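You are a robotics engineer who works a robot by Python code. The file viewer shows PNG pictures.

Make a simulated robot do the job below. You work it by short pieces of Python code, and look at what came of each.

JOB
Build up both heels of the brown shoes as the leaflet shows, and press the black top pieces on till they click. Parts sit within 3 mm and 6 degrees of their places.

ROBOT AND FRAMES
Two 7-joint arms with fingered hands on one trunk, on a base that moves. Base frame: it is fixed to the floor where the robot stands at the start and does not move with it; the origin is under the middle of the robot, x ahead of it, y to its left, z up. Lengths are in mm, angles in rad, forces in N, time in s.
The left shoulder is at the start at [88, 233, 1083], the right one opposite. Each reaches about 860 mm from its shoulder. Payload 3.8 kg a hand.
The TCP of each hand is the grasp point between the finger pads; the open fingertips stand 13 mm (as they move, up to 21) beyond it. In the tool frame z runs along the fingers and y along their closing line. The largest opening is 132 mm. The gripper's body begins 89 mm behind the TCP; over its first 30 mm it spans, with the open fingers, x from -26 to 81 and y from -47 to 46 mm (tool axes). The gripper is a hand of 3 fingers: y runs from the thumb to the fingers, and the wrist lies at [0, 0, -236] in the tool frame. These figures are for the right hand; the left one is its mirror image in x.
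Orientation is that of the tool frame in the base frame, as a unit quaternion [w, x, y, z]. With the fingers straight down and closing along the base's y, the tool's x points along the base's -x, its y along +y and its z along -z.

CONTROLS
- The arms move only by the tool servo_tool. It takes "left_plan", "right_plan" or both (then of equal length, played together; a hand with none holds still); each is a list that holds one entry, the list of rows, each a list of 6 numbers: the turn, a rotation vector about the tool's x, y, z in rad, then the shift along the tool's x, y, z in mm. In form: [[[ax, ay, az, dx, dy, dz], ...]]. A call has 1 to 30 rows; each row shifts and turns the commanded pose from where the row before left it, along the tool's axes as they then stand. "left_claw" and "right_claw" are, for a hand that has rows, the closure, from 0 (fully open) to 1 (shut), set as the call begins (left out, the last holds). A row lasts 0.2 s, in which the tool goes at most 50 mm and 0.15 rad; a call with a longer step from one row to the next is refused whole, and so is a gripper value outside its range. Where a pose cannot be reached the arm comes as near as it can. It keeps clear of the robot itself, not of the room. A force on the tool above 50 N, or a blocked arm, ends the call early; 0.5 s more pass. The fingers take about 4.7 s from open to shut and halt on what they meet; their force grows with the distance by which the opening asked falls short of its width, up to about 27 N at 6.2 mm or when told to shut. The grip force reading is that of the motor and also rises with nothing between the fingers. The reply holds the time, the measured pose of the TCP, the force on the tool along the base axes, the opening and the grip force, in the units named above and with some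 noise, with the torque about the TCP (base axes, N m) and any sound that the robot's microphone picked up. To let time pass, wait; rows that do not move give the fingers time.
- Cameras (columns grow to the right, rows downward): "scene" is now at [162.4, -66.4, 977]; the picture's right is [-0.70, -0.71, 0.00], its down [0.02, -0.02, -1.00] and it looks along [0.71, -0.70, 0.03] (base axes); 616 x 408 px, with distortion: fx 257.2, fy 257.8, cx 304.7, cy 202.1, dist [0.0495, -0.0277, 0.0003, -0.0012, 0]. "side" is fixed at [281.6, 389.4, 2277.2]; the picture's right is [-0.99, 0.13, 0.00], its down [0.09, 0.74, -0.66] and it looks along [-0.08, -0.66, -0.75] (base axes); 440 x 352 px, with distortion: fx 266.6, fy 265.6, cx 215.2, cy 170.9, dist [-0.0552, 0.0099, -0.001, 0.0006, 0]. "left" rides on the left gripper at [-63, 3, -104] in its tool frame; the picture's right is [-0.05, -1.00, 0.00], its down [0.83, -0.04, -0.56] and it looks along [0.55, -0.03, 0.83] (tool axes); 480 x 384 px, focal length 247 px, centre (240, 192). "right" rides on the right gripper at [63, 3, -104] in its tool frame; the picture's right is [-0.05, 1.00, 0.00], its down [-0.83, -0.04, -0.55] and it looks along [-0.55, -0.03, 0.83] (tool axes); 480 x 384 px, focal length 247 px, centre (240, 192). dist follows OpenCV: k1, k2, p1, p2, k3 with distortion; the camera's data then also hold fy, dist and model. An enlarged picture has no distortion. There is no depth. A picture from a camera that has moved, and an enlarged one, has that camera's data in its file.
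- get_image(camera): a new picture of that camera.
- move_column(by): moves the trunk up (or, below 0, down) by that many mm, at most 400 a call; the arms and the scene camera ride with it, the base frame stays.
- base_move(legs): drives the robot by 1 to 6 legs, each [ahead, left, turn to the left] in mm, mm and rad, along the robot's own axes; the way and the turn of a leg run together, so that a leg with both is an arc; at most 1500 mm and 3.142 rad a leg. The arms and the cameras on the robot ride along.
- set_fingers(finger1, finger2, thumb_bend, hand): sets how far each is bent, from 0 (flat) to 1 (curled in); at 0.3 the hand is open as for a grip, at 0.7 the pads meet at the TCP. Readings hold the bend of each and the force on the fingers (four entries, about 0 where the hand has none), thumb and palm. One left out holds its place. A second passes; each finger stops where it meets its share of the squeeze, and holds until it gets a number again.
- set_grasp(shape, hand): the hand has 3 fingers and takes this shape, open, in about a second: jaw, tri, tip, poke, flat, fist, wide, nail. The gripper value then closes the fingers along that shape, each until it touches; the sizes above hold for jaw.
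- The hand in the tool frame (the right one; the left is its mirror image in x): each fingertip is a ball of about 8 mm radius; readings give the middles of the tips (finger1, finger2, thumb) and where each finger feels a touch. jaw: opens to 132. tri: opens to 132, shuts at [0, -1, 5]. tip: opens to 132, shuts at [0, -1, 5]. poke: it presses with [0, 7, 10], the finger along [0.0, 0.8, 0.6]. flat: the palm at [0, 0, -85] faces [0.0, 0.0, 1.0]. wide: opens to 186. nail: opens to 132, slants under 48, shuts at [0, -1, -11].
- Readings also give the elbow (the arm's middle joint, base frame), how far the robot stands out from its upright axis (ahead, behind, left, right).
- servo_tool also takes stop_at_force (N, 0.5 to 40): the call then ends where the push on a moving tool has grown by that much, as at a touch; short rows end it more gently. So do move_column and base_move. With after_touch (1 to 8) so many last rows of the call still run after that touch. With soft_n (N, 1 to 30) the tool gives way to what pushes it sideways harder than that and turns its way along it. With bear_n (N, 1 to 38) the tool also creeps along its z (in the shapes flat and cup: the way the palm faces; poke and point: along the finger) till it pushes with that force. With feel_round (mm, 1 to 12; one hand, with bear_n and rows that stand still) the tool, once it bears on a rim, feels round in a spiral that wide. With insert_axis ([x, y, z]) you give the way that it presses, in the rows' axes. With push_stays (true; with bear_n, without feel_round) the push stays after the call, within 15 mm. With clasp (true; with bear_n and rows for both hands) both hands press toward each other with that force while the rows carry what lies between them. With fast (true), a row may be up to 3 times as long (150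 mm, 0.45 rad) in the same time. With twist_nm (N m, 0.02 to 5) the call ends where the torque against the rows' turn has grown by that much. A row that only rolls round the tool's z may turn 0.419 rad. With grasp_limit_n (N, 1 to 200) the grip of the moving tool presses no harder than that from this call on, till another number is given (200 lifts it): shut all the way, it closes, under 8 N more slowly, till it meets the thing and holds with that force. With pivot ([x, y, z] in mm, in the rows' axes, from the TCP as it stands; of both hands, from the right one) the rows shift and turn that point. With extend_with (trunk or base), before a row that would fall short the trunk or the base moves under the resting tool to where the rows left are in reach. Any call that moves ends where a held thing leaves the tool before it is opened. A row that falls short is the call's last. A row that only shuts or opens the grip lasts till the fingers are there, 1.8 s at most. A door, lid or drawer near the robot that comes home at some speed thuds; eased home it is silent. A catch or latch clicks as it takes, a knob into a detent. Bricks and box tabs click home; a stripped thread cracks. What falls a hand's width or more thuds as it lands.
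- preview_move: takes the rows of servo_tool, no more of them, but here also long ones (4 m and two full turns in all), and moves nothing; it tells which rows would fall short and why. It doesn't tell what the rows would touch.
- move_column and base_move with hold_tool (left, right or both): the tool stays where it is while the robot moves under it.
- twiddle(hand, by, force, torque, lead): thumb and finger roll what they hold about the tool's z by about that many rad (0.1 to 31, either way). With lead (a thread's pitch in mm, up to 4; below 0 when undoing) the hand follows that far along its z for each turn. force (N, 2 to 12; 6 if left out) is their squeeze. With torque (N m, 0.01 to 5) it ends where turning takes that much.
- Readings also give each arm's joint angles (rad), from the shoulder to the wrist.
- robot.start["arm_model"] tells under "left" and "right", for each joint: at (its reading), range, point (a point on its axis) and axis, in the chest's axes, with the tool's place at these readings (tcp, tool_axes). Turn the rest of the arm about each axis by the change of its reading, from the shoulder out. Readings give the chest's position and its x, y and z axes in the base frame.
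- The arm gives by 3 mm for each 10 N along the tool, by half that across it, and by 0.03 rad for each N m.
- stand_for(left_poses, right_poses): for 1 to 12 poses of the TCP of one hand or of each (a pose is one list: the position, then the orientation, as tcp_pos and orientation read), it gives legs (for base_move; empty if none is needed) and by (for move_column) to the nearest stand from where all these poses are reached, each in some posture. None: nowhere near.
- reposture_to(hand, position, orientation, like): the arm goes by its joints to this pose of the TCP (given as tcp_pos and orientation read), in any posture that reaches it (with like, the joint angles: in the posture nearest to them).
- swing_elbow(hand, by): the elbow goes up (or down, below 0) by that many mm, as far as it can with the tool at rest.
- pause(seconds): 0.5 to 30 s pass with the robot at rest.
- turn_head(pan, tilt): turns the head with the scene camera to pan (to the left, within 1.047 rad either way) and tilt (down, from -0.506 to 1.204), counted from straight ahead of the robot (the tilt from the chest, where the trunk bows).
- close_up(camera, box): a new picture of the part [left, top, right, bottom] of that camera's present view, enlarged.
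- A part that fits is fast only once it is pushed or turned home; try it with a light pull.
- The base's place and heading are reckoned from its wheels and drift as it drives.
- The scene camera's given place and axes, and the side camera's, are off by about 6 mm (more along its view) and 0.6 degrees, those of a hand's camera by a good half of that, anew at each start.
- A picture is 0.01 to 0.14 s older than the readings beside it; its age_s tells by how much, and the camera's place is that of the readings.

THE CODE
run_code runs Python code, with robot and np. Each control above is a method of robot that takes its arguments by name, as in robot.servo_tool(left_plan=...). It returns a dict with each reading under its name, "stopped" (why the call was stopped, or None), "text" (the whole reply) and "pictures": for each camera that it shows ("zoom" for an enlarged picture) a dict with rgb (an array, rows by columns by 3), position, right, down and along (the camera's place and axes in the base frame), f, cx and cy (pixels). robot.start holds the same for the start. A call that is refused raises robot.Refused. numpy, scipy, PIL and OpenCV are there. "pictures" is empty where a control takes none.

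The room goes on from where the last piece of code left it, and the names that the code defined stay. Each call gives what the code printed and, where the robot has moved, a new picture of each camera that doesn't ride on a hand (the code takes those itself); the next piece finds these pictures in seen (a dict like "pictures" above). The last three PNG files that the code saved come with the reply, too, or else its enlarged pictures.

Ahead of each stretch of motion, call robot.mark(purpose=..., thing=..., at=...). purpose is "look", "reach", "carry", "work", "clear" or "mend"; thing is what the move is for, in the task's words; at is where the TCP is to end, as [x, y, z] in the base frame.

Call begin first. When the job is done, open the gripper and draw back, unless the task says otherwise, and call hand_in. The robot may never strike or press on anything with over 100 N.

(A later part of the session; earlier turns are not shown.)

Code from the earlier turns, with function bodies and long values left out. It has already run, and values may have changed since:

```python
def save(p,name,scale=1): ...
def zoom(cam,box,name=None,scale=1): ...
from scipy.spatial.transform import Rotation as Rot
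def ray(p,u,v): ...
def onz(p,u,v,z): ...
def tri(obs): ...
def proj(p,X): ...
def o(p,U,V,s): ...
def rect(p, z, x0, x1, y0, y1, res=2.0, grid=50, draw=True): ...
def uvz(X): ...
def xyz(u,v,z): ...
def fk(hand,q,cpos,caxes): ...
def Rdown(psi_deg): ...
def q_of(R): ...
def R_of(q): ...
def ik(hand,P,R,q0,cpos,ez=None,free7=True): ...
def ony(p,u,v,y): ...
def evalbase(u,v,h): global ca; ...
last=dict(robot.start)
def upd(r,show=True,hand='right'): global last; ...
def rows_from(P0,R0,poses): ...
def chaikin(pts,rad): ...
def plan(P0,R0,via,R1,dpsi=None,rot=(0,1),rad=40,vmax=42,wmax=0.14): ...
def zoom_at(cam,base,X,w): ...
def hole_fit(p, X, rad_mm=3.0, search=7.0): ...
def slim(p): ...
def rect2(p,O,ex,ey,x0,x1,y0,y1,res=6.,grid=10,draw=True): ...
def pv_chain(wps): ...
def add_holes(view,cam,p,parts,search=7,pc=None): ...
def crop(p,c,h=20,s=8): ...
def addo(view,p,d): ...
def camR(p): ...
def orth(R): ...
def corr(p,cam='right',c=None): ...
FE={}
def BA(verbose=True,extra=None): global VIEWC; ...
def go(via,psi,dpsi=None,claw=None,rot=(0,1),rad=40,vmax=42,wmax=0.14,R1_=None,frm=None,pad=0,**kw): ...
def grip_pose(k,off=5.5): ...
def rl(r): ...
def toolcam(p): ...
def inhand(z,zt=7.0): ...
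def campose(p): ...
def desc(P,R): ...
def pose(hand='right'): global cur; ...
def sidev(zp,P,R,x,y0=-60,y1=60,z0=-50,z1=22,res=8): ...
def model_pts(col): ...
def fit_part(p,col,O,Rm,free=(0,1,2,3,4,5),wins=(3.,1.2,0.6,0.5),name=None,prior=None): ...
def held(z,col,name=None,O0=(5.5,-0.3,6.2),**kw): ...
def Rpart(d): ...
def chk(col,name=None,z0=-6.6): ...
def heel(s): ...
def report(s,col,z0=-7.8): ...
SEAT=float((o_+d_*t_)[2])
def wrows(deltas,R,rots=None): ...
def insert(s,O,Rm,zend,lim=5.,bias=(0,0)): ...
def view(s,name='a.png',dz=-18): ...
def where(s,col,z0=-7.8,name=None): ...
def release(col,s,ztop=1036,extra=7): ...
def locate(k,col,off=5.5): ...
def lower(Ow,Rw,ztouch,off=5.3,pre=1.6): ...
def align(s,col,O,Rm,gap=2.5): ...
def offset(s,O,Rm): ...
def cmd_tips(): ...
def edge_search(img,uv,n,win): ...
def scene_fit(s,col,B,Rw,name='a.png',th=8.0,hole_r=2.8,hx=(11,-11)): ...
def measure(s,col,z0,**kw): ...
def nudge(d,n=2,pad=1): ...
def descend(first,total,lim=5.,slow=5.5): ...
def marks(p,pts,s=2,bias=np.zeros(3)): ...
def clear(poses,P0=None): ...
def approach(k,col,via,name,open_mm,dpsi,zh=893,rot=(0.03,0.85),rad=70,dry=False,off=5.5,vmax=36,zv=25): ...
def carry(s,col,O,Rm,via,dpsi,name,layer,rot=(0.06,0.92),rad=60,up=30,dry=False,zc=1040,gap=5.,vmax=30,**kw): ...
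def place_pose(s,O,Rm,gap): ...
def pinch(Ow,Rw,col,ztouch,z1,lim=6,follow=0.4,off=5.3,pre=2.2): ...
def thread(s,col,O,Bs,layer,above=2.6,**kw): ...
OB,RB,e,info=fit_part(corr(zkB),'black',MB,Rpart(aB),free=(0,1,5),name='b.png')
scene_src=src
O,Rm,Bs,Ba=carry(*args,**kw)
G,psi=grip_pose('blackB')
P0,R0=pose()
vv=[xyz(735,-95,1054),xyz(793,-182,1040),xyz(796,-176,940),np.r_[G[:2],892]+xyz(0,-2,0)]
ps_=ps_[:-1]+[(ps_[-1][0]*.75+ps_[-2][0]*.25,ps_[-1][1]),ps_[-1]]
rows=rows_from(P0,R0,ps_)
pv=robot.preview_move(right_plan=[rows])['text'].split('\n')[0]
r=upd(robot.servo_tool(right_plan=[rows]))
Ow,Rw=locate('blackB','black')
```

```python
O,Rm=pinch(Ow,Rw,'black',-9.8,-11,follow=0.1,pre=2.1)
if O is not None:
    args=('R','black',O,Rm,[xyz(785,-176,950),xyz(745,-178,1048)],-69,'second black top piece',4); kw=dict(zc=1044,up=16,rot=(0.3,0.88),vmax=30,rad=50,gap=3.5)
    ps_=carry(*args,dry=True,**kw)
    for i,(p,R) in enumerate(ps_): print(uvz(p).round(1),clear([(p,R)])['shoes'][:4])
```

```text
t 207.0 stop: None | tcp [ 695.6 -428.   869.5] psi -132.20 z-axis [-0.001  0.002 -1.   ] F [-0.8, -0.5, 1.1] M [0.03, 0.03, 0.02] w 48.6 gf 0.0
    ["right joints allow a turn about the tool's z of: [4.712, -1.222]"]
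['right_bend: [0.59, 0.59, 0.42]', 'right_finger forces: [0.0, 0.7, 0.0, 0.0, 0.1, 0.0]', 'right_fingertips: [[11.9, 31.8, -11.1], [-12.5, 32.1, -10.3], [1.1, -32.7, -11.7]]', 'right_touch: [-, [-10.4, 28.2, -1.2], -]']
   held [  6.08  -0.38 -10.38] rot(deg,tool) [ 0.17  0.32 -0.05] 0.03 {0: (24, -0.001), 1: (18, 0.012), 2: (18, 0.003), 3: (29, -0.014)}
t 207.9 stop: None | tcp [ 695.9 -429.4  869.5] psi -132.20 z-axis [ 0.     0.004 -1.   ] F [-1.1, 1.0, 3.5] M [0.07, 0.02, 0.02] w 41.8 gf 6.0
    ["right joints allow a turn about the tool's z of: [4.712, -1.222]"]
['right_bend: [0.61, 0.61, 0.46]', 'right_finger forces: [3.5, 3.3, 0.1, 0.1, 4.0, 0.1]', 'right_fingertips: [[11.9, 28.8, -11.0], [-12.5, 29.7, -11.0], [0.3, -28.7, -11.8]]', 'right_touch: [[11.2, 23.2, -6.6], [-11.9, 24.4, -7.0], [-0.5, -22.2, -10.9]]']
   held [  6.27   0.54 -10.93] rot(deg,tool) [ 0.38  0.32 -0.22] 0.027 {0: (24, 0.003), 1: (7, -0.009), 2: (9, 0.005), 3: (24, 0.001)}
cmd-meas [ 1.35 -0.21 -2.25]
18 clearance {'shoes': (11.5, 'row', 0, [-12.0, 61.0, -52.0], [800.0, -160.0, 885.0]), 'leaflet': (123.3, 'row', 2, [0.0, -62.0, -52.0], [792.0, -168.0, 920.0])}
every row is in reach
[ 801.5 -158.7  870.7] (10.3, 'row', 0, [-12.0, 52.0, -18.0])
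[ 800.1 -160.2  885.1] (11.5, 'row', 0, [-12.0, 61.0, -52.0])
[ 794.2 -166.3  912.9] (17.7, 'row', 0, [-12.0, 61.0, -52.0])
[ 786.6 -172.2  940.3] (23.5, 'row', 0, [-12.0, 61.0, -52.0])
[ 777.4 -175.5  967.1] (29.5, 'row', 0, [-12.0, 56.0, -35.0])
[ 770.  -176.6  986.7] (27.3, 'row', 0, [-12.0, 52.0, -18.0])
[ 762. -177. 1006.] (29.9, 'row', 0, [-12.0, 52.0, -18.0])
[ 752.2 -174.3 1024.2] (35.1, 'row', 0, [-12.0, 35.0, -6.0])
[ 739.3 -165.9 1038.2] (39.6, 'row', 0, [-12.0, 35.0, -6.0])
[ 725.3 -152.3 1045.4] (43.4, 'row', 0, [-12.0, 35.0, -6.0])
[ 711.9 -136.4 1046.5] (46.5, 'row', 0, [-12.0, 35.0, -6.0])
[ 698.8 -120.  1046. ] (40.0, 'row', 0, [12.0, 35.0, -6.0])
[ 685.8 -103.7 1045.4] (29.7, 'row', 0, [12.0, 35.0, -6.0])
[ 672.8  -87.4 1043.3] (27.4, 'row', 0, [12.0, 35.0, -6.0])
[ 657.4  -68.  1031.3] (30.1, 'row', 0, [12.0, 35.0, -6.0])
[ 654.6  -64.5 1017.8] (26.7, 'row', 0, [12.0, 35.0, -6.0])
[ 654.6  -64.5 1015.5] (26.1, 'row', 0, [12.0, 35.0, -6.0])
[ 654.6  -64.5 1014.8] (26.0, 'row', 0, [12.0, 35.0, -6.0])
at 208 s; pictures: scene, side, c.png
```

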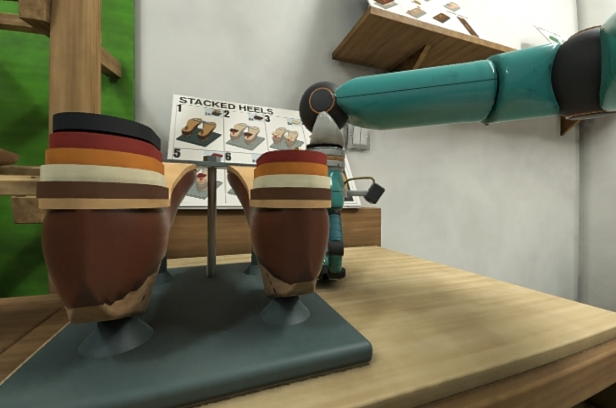

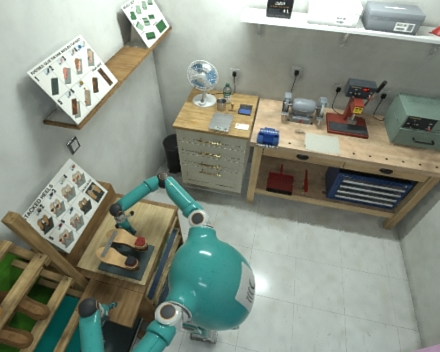

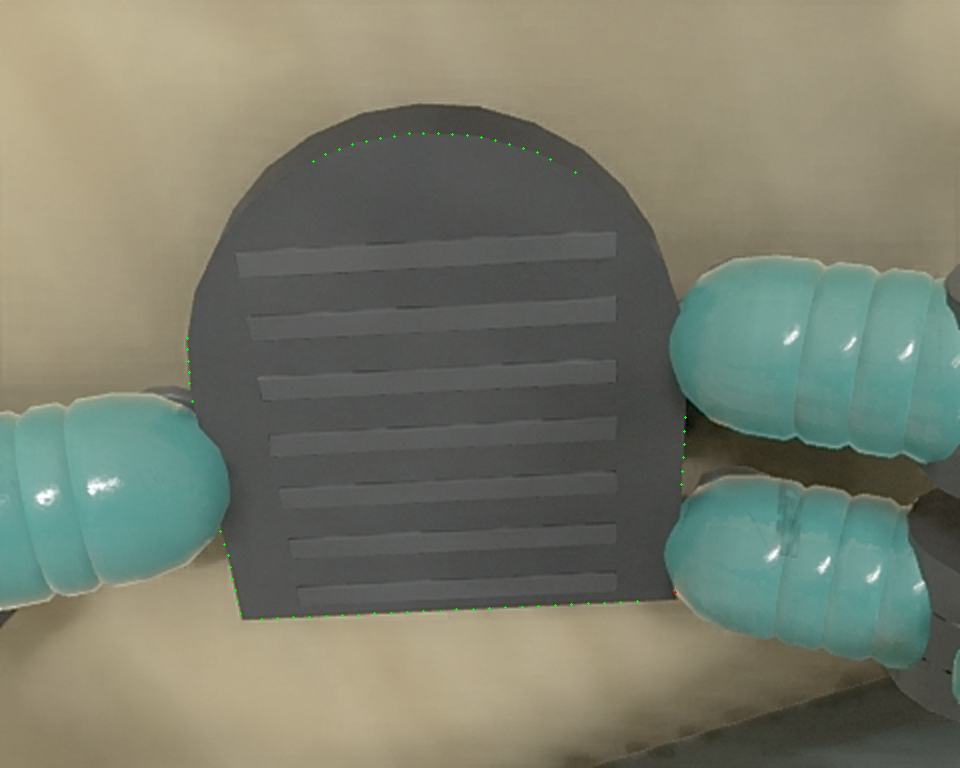

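```python
src=scene_src.replace("    x=np.zeros(6)\n","""    if col=='black':
        Pa,Ta=Pa[:-48],Ta[:-48]; Xw=B+Pa@Rw.T; Q=(C+(Xw-C)*((SEAT+32.6-C[2])/(Xw[:,2]-C[2]))[:,None]-H)@Rpart(a)
        hid=np.hypot(np.minimum(Q[:,0]-CC,0),Q[:,1])<RAD['red']+.6; Pa,Ta=Pa[~hid],Ta[~hid]
    x=np.zeros(6)
""").replace("x[3:]/[.01,.01,.004]]","np.tile(x[3:]/[.01,.01,.004]/4,16)]")
exec(src); scene_src=src
kw['gap']=5.
O,Rm,Bs,Ba=carry(*args,**kw)
```

```text
cmd-meas [ 1.35 -0.21 -2.25]
18 clearance {'shoes': (11.5, 'row', 0, [-12.0, 61.0, -52.0], [800.0, -160.0, 885.0]), 'leaflet': (123.2, 'row', 2, [0.0, -62.0, -52.0], [792.0, -168.0, 920.0])}
every row is in reach
t 211.8 stop: None | tcp [ 590.4 -289.1 1017. ] psi 159.27 z-axis [ 0.002 -0.002 -1.   ] F [-1.0, 0.7, -0.4] M [0.01, -0.02, -0.01] w 41.2 gf 6.1
    ["right joints allow a turn about the tool's z of: [3.316, -3.142]"]
['right_bend: [0.61, 0.61, 0.46]', 'right_finger forces: [2.4, 2.4, 0.1, 0.1, 4.7, 0.0]', 'right_fingertips: [[11.9, 28.8, -11.0], [-12.5, 29.7, -11.0], [0.2, -27.8, -12.6]]', 'right_touch: [[11.7, 23.5, -10.2], [-11.7, 22.7, -11.3], [-0.5, -21.4, -9.7]]']
   held [  6.25   0.63 -10.75] rot(deg,tool) [ 0.13  0.02 -0.17] 0.028 {0: (24, 0.002), 1: (5, -0.002), 2: (8, 0.008), 3: (30, -0.007)}
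   arm: underside-peg tops [-0.38 -0.84  5.68] yaw err 0.48 | [ 588.37 -289.89 1016.94] psi 159.29 z [ 3.1 -2.4] age 0.036
   scene: underside-peg tops [ 0.26 -0.69  6.25] vs arm [0.63 0.15 0.57] drot [ 0.01 -0.5  -0.13] shift [-1.2  1. ] inl 155 / 195
at 212 s; pictures: scene, side, c.png, a.png
```

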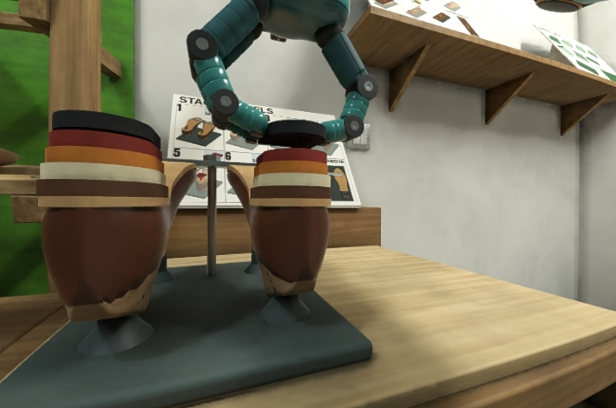

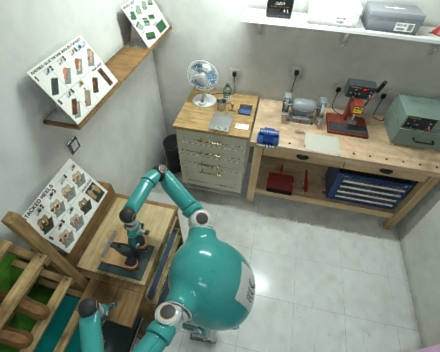

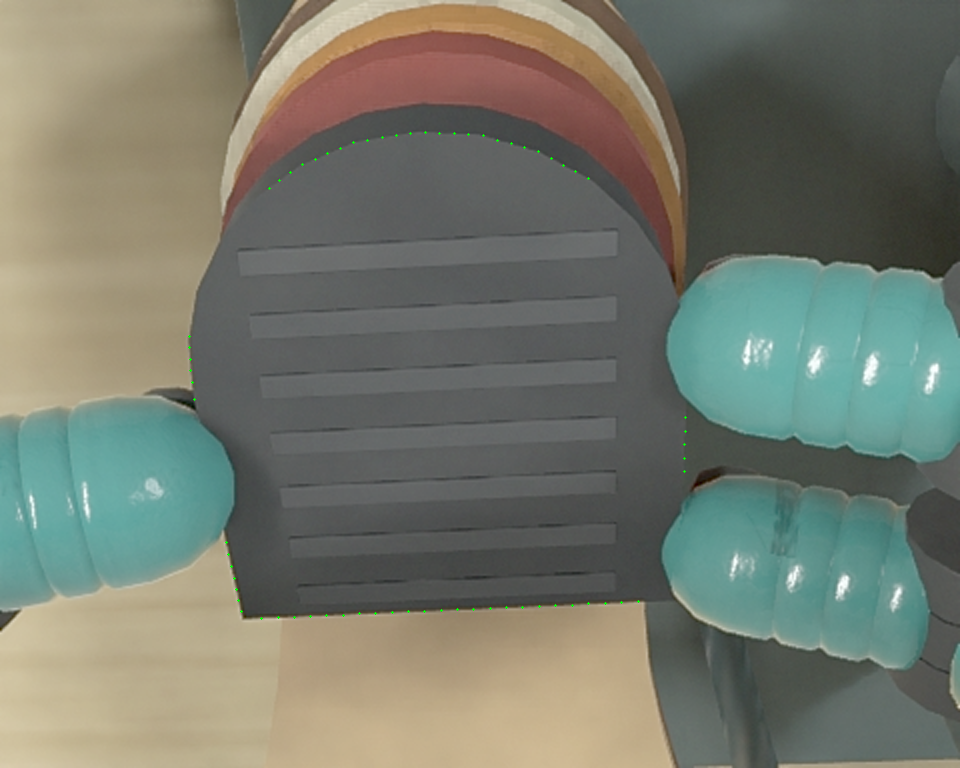

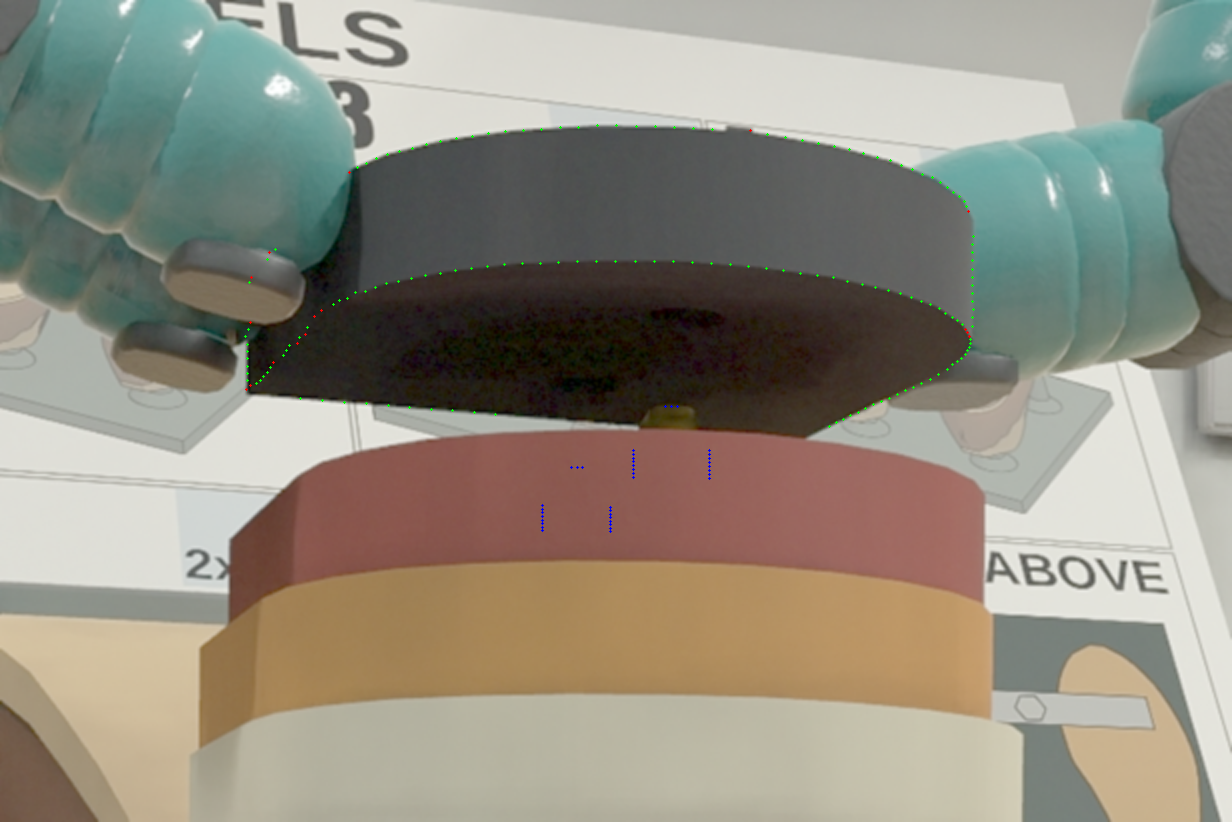

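```python
r=thread('R','black',O,Bs,4,above=1.0)
```

```text
t 213.2 stop: None | tcp [ 590.4 -290.3 1007.5] psi 159.27 z-axis [ 0.002 -0.    -1.   ] F [0.1, 0.4, 1.8] M [0.03, -0.01, -0.02] w 41.5 gf 6.0
    ["right joints allow a turn about the tool's z of: [3.316, -3.142]"]
['right_bend: [0.61, 0.61, 0.46]', 'right_finger forces: [2.7, 2.6, 0.1, 0.0, 5.5, 0.1]', 'right_fingertips: [[11.9, 28.8, -11.0], [-12.5, 29.7, -11.0], [0.2, -27.8, -12.6]]', 'right_touch: [[10.6, 23.3, -10.8], [-12.3, 22.8, -11.3], [-0.2, -22.1, -12.2]]']
   held [  6.22   0.68 -11.7 ] rot(deg,tool) [ 0.31  0.7  -0.2 ] 0.025 {0: (24, 0.001), 1: (6, 0.01), 2: (8, 0.01), 3: (31, -0.004)}
   underside: off (u,v) [ 0.01 -0.07] over seat 32.88 | tool [ 589.05 -289.35 1006.46] psi 159.24 z [ 2.2 -1.6]
at 213 s; pictures: scene, side, b.png
```

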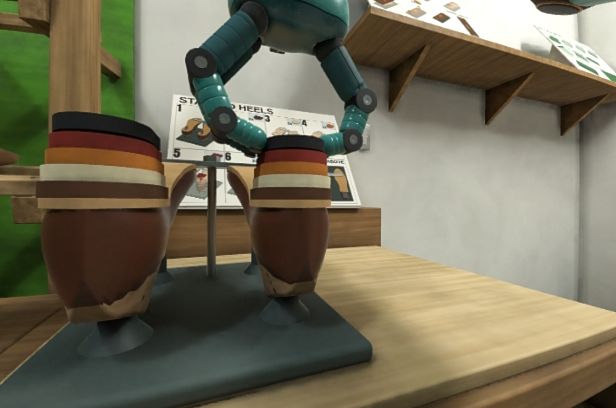

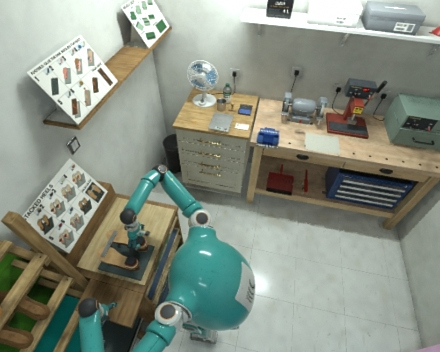

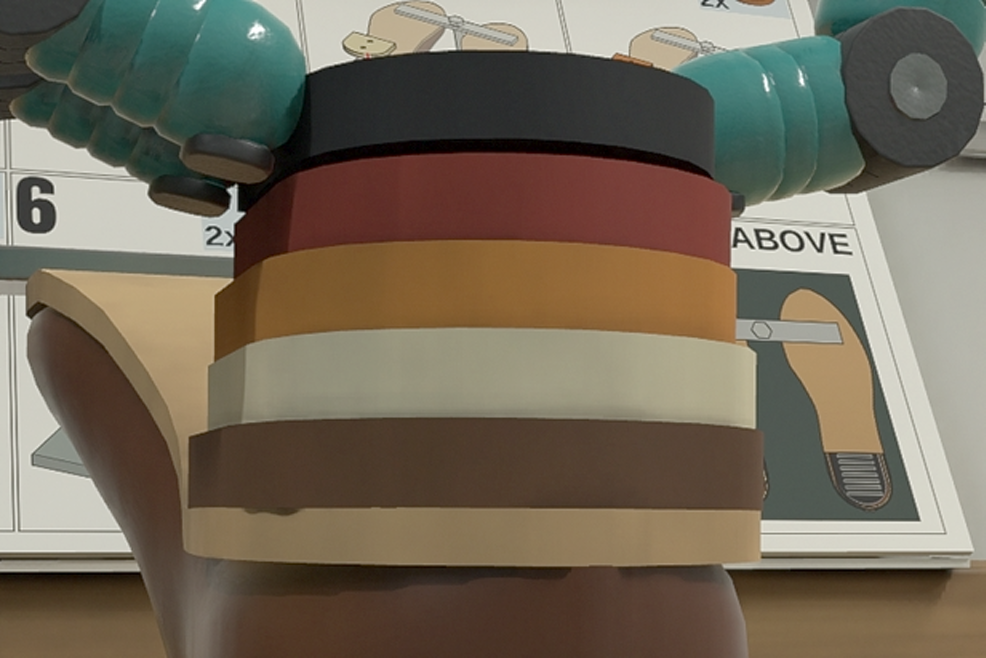

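```python
release('black','R',ztop=1027,extra=4)
H,a=heel('R'); P,R=pose(); T=np.r_[H[:2],1024.]+xyz(1.0,0,0)
robot.mark(purpose='reach',thing='black top piece on the right heel',at=[float(T[0]),float(T[1]),1017])
d=T-P; print(uvz(d))
r=upd(robot.servo_tool(right_plan=[wrows([d/8]*8,R)],right_claw=1.0,grasp_limit_n=200)); rl(r)
view('R','a.png',dz=0); P,R=pose(); save(cur,'b.png',2); print(uvz(P-H))
```

```text
t 215.2 stop: None | tcp [ 588.6 -289.4 1027.7] psi 159.27 z-axis [ 0.004 -0.001 -1.   ] F [0.1, 1.0, 0.0] M [0.03, 0.01, 0.05] w 48.9 gf 0.1
    ["right joints allow a turn about the tool's z of: [3.316, -3.142]"]
['right_bend: [0.59, 0.59, 0.42]', 'right_finger forces: [0.1, 0.0, 0.0, 0.0, 0.0, 0.0]', 'right_fingertips: [[12.2, 32.0, -11.9], [-11.8, 31.5, -10.6], [0.2, -34.0, -11.3]]']
[-4.718  0.065 -2.353]
t 219.0 stop: None | tcp [ 584.9 -288.7 1025.2] psi 159.27 z-axis [ 0.004 -0.003 -1.   ] F [-0.4, -1.3, -0.2] M [0.02, 0.02, -0.03] w 0.3 gf 3.1
    ["right joints allow a turn about the tool's z of: [3.316, -3.142]"]
['right_bend: [0.77, 0.77, 0.88]', 'right_finger forces: [0.0, 0.0, 0.1, 0.0, 0.0, 0.0]', 'right_fingertips: [[12.2, 2.8, -10.8], [-11.9, 3.5, -11.0], [0.0, -6.0, -12.5]]']
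[2.553 0.505 9.343]
at 220 s; pictures: scene, side, a.png, b.png
```

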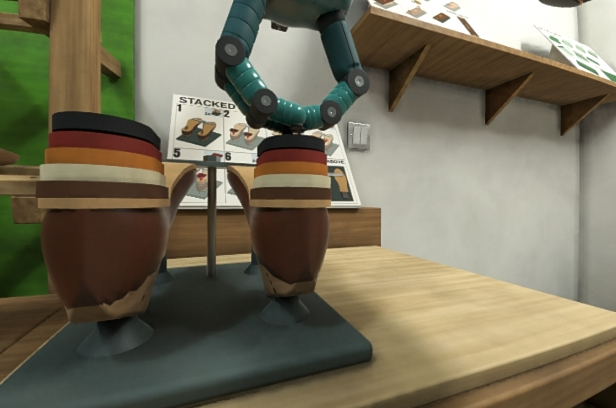

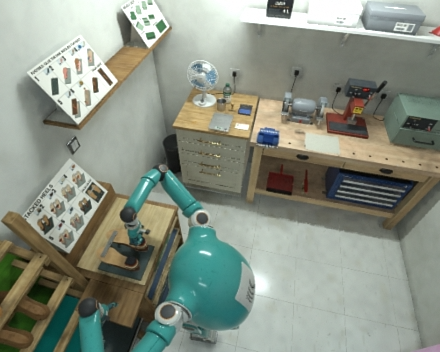

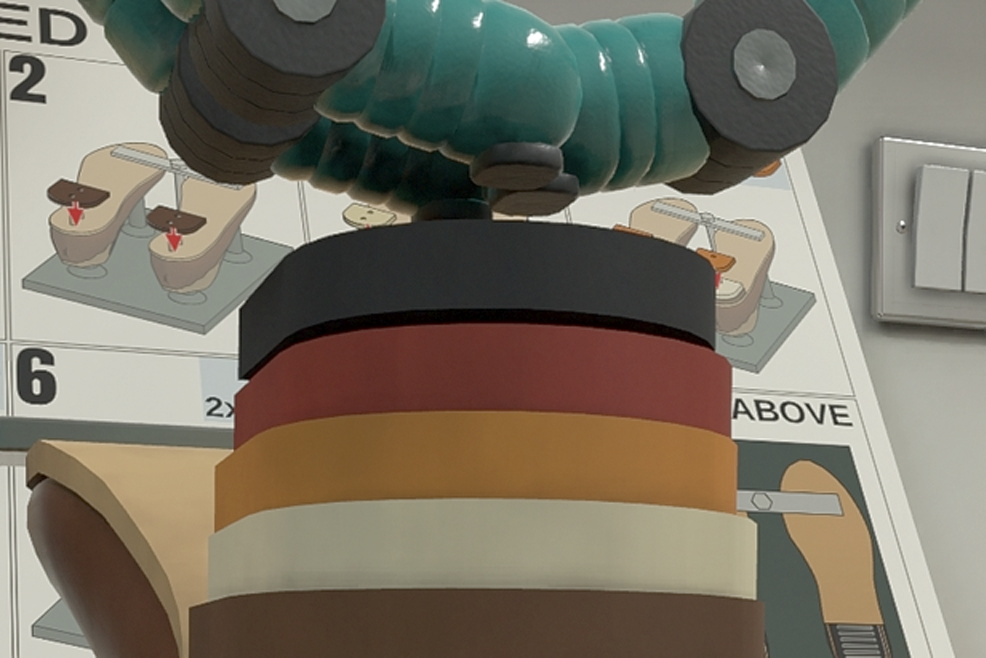

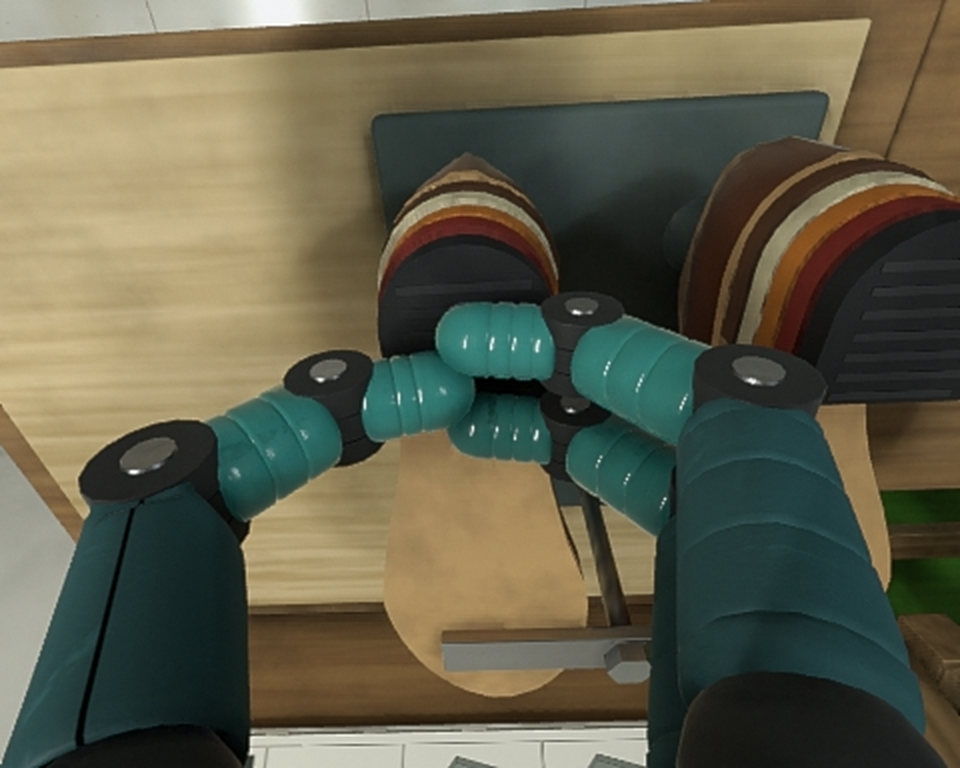

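```python
robot.mark(purpose='work',thing='press the black top piece on the right heel till it clicks',at=[float(T[0]),float(T[1]),1015])
D=[xyz(-.6,0,-3),xyz(-.6,0,-3)]+[[0,0,-1.5]]*10
r=upd(robot.servo_tool(right_plan=[wrows(D,R)],stop_at_force=24)); rl(r)
view('R','a.png',dz=0); P,R=pose(); save(cur,'b.png',2); print(uvz(P-H))
```

```text
t 222.8 stop: None | tcp [ 585.1 -285.3 1011.4] psi 159.27 z-axis [ 0.009  0.002 -1.   ] F [2.1, 2.2, 16.6] M [0.0, 0.05, 0.02] w 0.3 gf 26.8
    ["right joints allow a turn about the tool's z of: [3.142, -3.142]", 'heard: snap']
['right_bend: [0.79, 0.79, 0.91]', 'right_finger forces: [0.0, 0.1, 0.1, 0.1, 0.0, 0.1]', 'right_fingertips: [[11.6, -0.5, -14.6], [-12.0, -0.1, -15.1], [-0.1, -3.8, -16.1]]']
[ 0.151  2.44  -3.281]
at 223 s; pictures: scene, side, a.png, b.png
```

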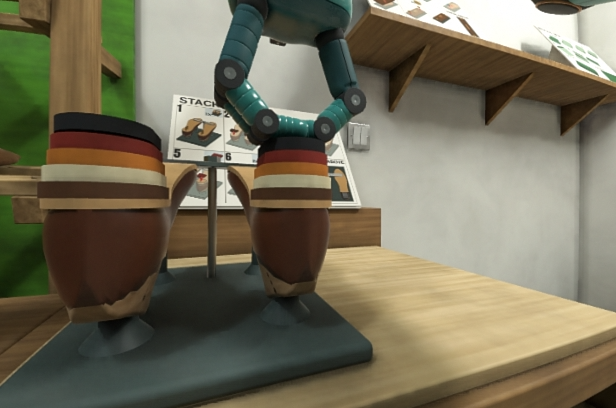

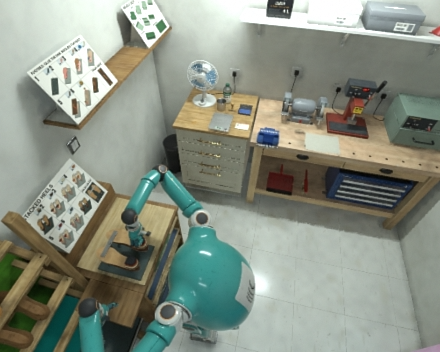

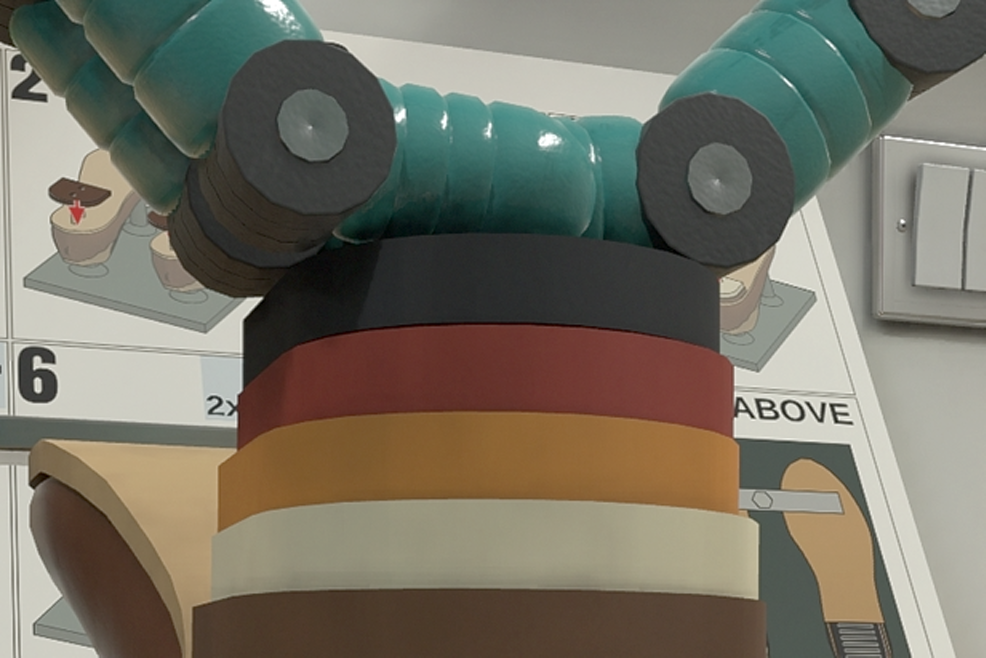

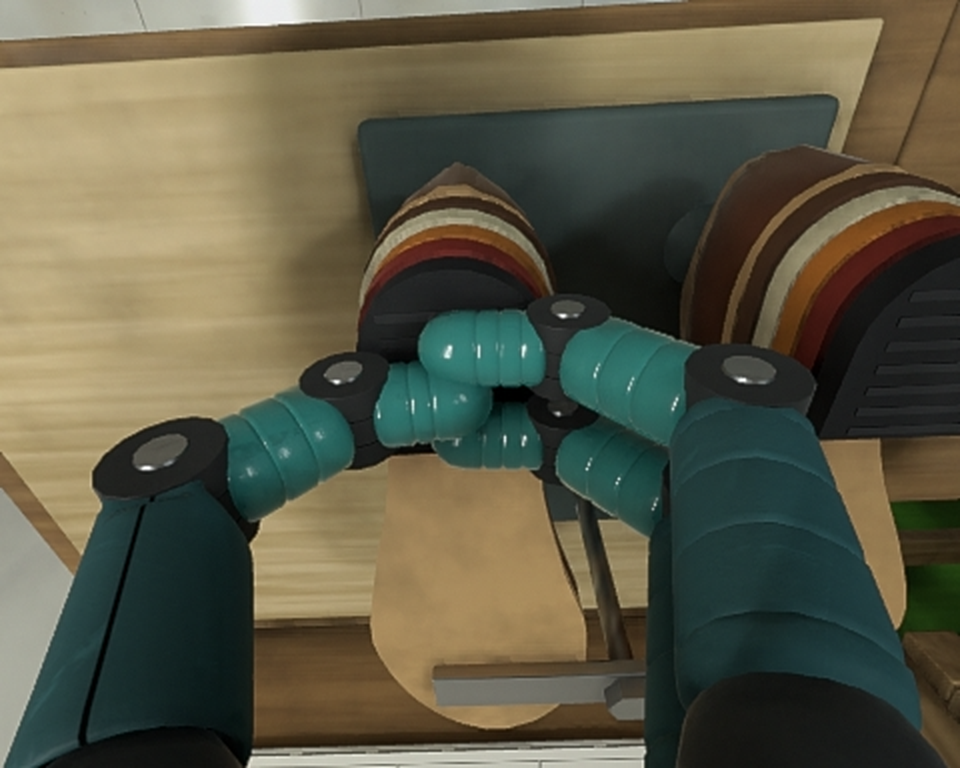

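```python
HL,aL=heel('L'); P0=np.r_[H[:2],1003.]; T=np.r_[HL[:2],1021.5]
pre=[(P0+[0,0,6],R),(P0+[0,0,17],R)]
ps_=pre+plan(*pre[-1],[np.r_[H[:2],1034.],np.r_[HL[:2],1034.],T],R,None,(0,1),25,22,0.14)
for p,_ in ps_: print(uvz(p).round(1))
robot.mark(purpose='reach',thing='black top piece on the left heel',at=[float(T[0]),float(T[1]),1021])
r=upd(robot.servo_tool(right_plan=[rows_from(P0,R,ps_)])); rl(r)
P,R=pose(); print(uvz(P-HL)); view('R','a.png',dz=-12)
e=HL+xyz(1,0,0)-(P+np.array(last['right_tcp_pos']))/2; e[2]=0
if not r['stopped'] and np.linalg.norm(e)<4 and 1018<P[2]<1026:
    robot.mark(purpose='work',thing='press the black top piece on the left heel till it clicks',at=[float(T[0]),float(T[1]),1012])
    D=[e*.7+[0,0,-3]]+[[0,0,-1.55]]*10
    r=upd(robot.servo_tool(right_plan=[wrows(D,R)],stop_at_force=24)); rl(r)
view('L','b.png',dz=-6); P,R=pose(); save(cur,'c.png',2); print(uvz(P-HL))
```

```text
[ 646.7  -64.  1009. ]
[ 646.7  -64.  1020. ]
[ 646.8  -59.8 1029.1]
[ 647.   -39.8 1034. ]
[ 647.2  -19.  1034. ]
[ 647.3    1.9 1034. ]
[ 647.5   22.8 1034. ]
[ 647.7   43.  1030.1]
[ 647.8   48.  1021.5]
t 225.1 stop: None | tcp [ 625.  -183.  1020.7] psi 159.38 z-axis [-0.001 -0.004 -1.   ] F [-1.0, -1.0, -0.4] M [0.0, -0.02, -0.01] w 0.3 gf 12.5
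    ["right joints allow a turn about the tool's z of: [3.142, -3.142]"]
['right_bend: [0.78, 0.78, 0.91]', 'right_finger forces: [0.0, 0.0, 0.1, 0.0, 0.0, 0.1]', 'right_fingertips: [[11.5, 0.9, -13.4], [-11.7, 0.6, -13.1], [-0.2, -3.2, -15.2]]']
[ 1.766 -1.039  6.595]
t 228.0 stop: None | tcp [ 625.4 -179.5 1010.7] psi 159.02 z-axis [ 0.008  0.001 -1.   ] F [3.0, 1.4, 15.1] M [-0.03, 0.04, 0.04] w 0.3 gf 27.0
    ["right joints allow a turn about the tool's z of: [3.142, -3.142]", 'heard: snap']
['right_bend: [0.79, 0.79, 0.91]', 'right_finger forces: [0.0, 0.0, 0.0, 0.0, 0.1, 0.0]', 'right_fingertips: [[11.5, 0.0, -14.9], [-12.4, 0.2, -15.0], [-0.2, -1.4, -15.5]]']
[ 1.144  3.105 -3.23 ]
at 228 s; pictures: scene, side, a.png, b.png, c.png
```

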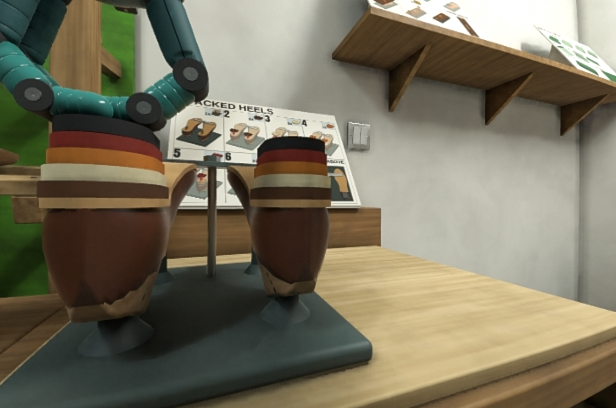

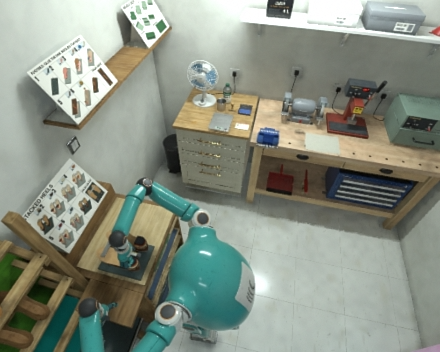

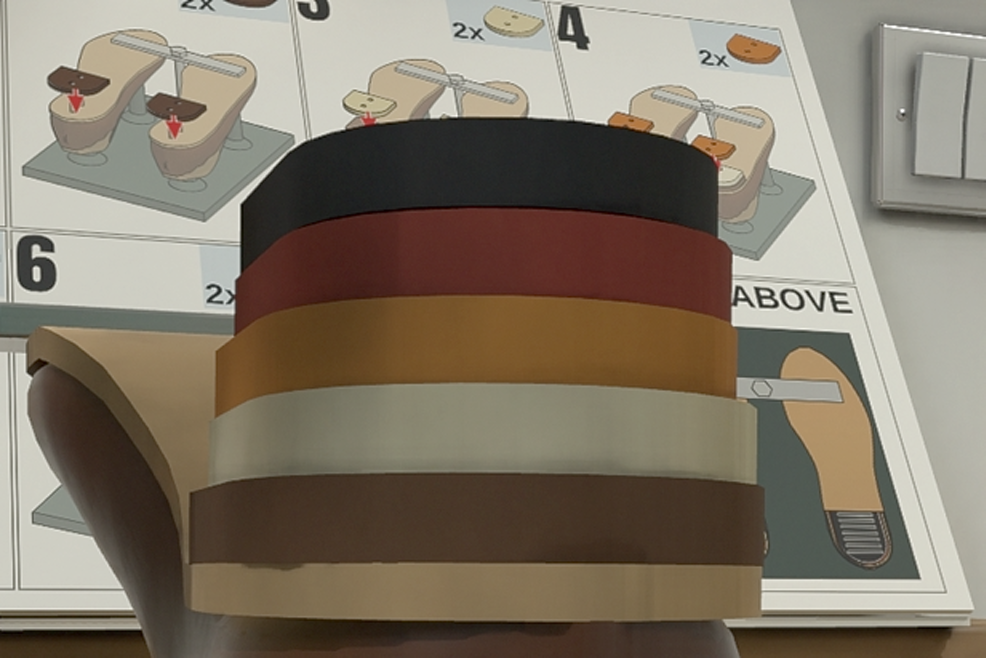

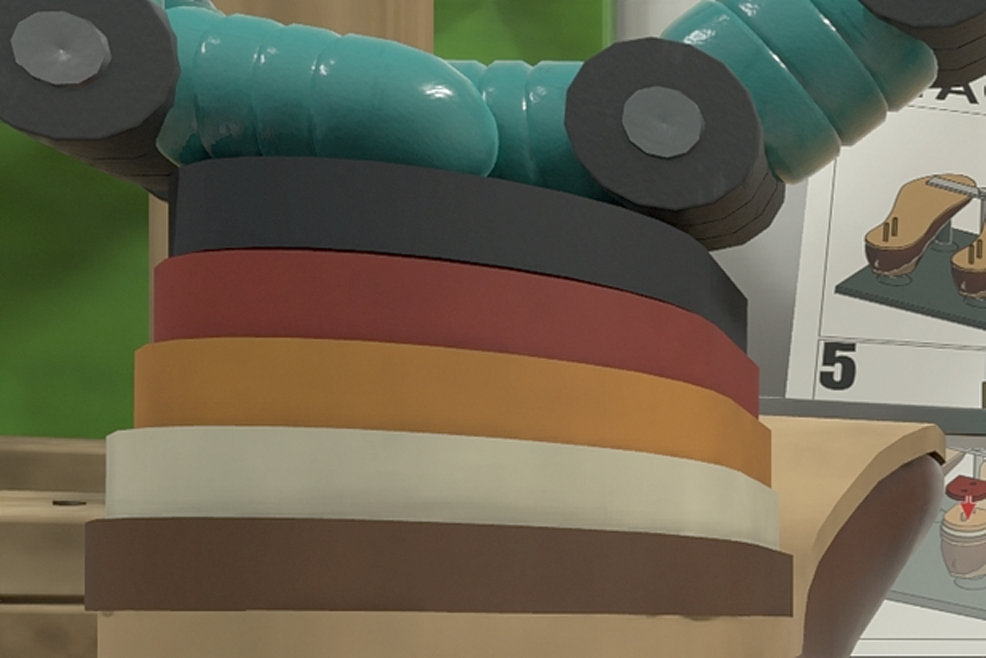

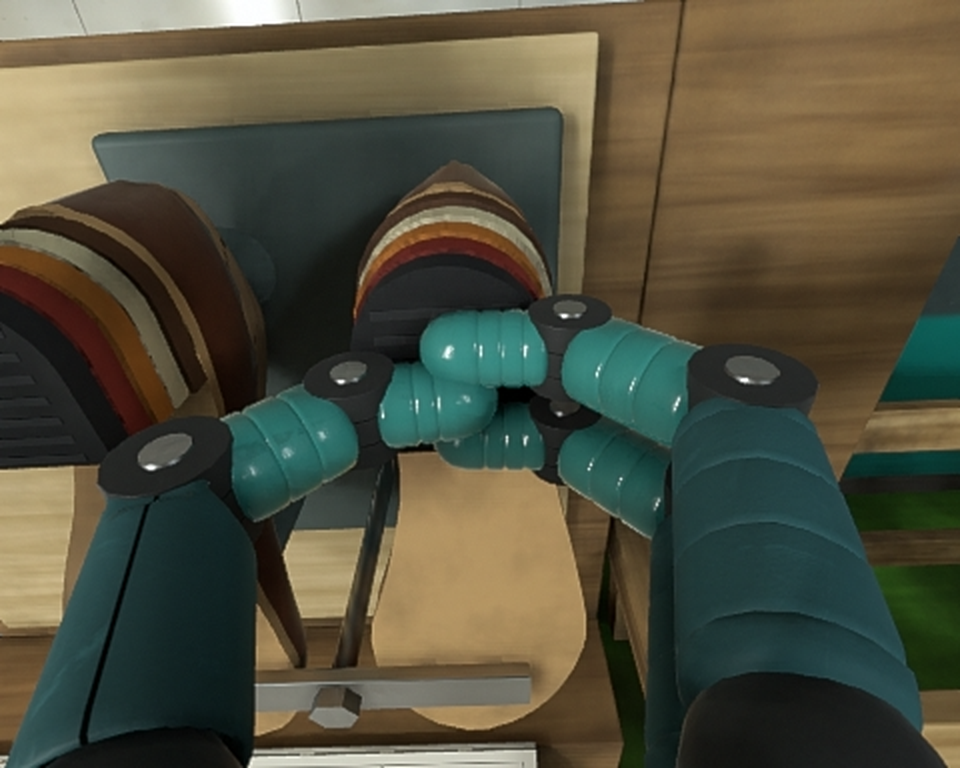

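```python
def topfit(s,name='c.png',free=(0,1,2,5)):
    H,a=heel(s); M=np.r_[H[:2],SEAT+40]; P,R=pose(); z=zoom_at('right',corr(cur),M,200)
    Ow,Rw,e,info=fit_part(corr(z),'black',M,Rpart(a),free=free,name=name)
    print('   top',s,'off',uvz(Ow-M).round(2),'rot',np.degrees(Rot.from_matrix(Rpart(a).T@Rw).as_rotvec()).round(2),e,'| in tool',(R.T@(Ow-P)).round(2)); return R.T@(Ow-P)
Tg=np.r_[HL[:2],1008.]+6.5*Rpart(aL)[:,0]
robot.mark(purpose='reach',thing='black top piece on the left heel, to try it',at=[float(x) for x in Tg])
D=[[0,0,9],[0,0,9],[0,0,3]]+[xyz(1.3,-0.2,0)]*4
r=upd(robot.servo_tool(right_plan=[wrows(D,R)],right_claw=float(1-48.6/132))); rl(r)
t=topfit('L'); zL0=view('L','a.png',dz=-6)
```

```text
t 229.8 stop: None | tcp [ 630.2 -183.7 1023.8] psi 159.27 z-axis [ 0.001 -0.004 -1.   ] F [0.1, 0.6, 0.8] M [0.02, 0.01, 0.0] w 49.1 gf 0.1
    ["right joints allow a turn about the tool's z of: [3.142, -3.142]"]
['right_bend: [0.59, 0.59, 0.42]', 'right_finger forces: [0.0, 0.0, 0.0, 0.1, 0.0, 0.1]', 'right_fingertips: [[11.7, 31.8, -10.7], [-12.7, 32.2, -10.1], [0.0, -33.9, -11.4]]']
   top L off [ 0.09 -0.82 -0.92] rot [0.  0.  0.3] 0.036 | in tool [ 5.77 -0.32  6.09]
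at 230 s; pictures: scene, side, c.png, a.png
```

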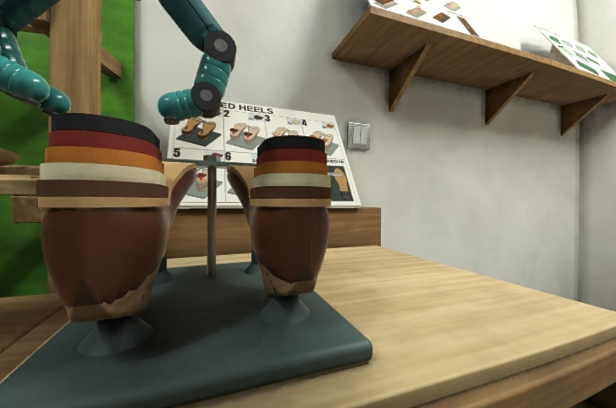

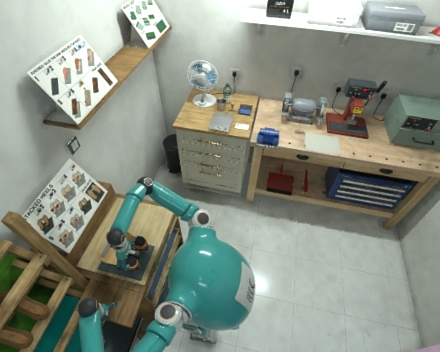

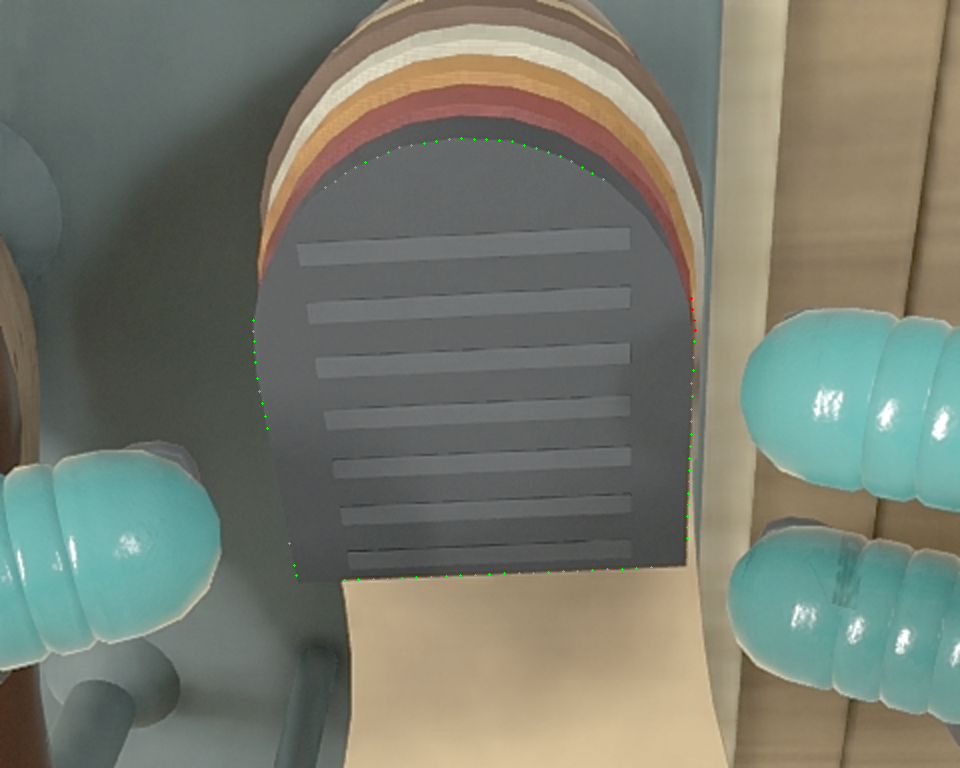

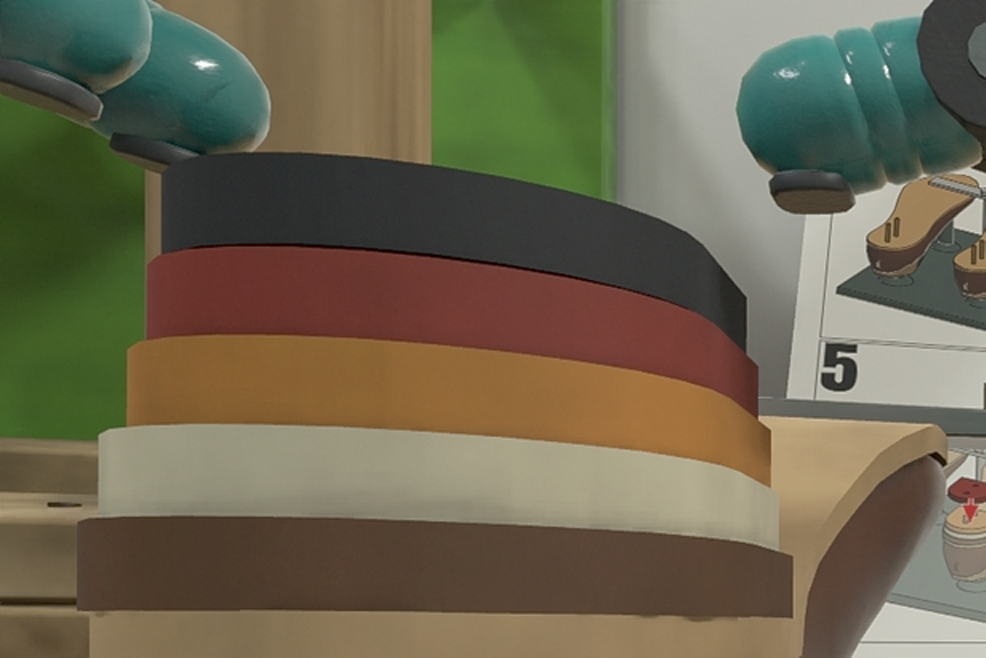

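```python
def tug(s,t):
    dz=t[2]+9.8; dx=t[0]-5.8; dy=t[1]+0.2
    rows=[[0,0,0,dx*.7,dy*.7,dz*.2],[0,0,0,dx*.3,dy*.3,dz*.3],[0,0,0,0,0,dz*.3],[0,0,0,0,0,dz*.2]]
    r=upd(robot.servo_tool(right_plan=[[[float(x) for x in w] for w in rows]],stop_at_force=5))
    if r['stopped']: return
    r=upd(robot.servo_tool(right_plan=[[[0.]*6]*2],right_claw=1.0,grasp_limit_n=5)); rl(r)
    O1,_=chk('black',None,z0=-9.8); P,R=pose()
    robot.mark(purpose='work',thing='try the black top piece on the %s heel with a light pull'%('left' if s=='L' else 'right'),at=[float(P[0]),float(P[1]),float(P[2]+2)])
    r=upd(robot.servo_tool(right_plan=[[[0,0,0,0,0,-.6]]*3+[[0.]*6]*2],stop_at_force=3)); rl(r)
    O2,_=chk('black','c.png',z0=O1[2]+1); print('hand rose past the piece by %.2f'%(O2[2]-O1[2])); view(s,'a.png',dz=-6)
tug('L',t)
```

```text
t 231.1 stop: None | tcp [ 631.  -185.1 1006.2] psi 159.27 z-axis [ 0.001 -0.006 -1.   ] F [-0.4, 0.3, -0.2] M [-0.01, 0.0, 0.0] w 49.1 gf 0.1
    ["right joints allow a turn about the tool's z of: [3.142, -3.142]"]
t 232.2 stop: None | tcp [ 630.9 -185.3 1006.4] psi 159.27 z-axis [ 0.001 -0.006 -1.   ] F [0.9, -1.1, 1.0] M [-0.03, -0.03, -0.02] w 41.0 gf 5.2
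    ["right joints allow a turn about the tool's z of: [3.142, -3.142]"]
['right_bend: [0.62, 0.61, 0.46]', 'right_finger forces: [2.1, 1.9, 0.1, 0.0, 4.2, 0.1]', 'right_fingertips: [[12.7, 28.7, -10.4], [-12.6, 28.9, -11.3], [0.1, -28.7, -12.4]]', 'right_touch: [[11.0, 22.2, -9.7], [-11.9, 23.1, -10.0], [-0.3, -21.7, -10.8]]']
   held [  5.42   0.44 -10.13] rot(deg,tool) [-0.08  0.46 -0.04] 0.03 {0: (21, 0.001), 1: (8, -0.001), 2: (8, -0.0), 3: (30, 0.002)}
t 233.4 stop: None | tcp [ 628.7 -184.7 1009.3] psi 159.27 z-axis [ 0.001 -0.006 -1.   ] F [0.1, 0.1, -2.1] M [0.0, 0.05, -0.05] w 41.0 gf 4.8
    ["right joints allow a turn about the tool's z of: [3.142, -3.142]"]
['right_bend: [0.62, 0.61, 0.46]', 'right_finger forces: [1.5, 1.5, 0.0, 0.0, 3.0, 0.0]', 'right_fingertips: [[12.7, 28.7, -10.4], [-12.6, 28.9, -11.3], [0.1, -28.7, -12.4]]', 'right_touch: [[11.4, 22.4, -8.9], [-12.7, 23.2, -9.1], [-0.7, -21.8, -9.1]]']
   held [ 5.45  0.4  -9.25] rot(deg,tool) [-0.02  0.54 -0.01] 0.024 {0: (22, 0.003), 1: (7, -0.007), 2: (8, 0.006), 3: (30, -0.005)}
hand rose past the piece by 0.89
at 233 s; pictures: scene, side, c.png, a.png
```

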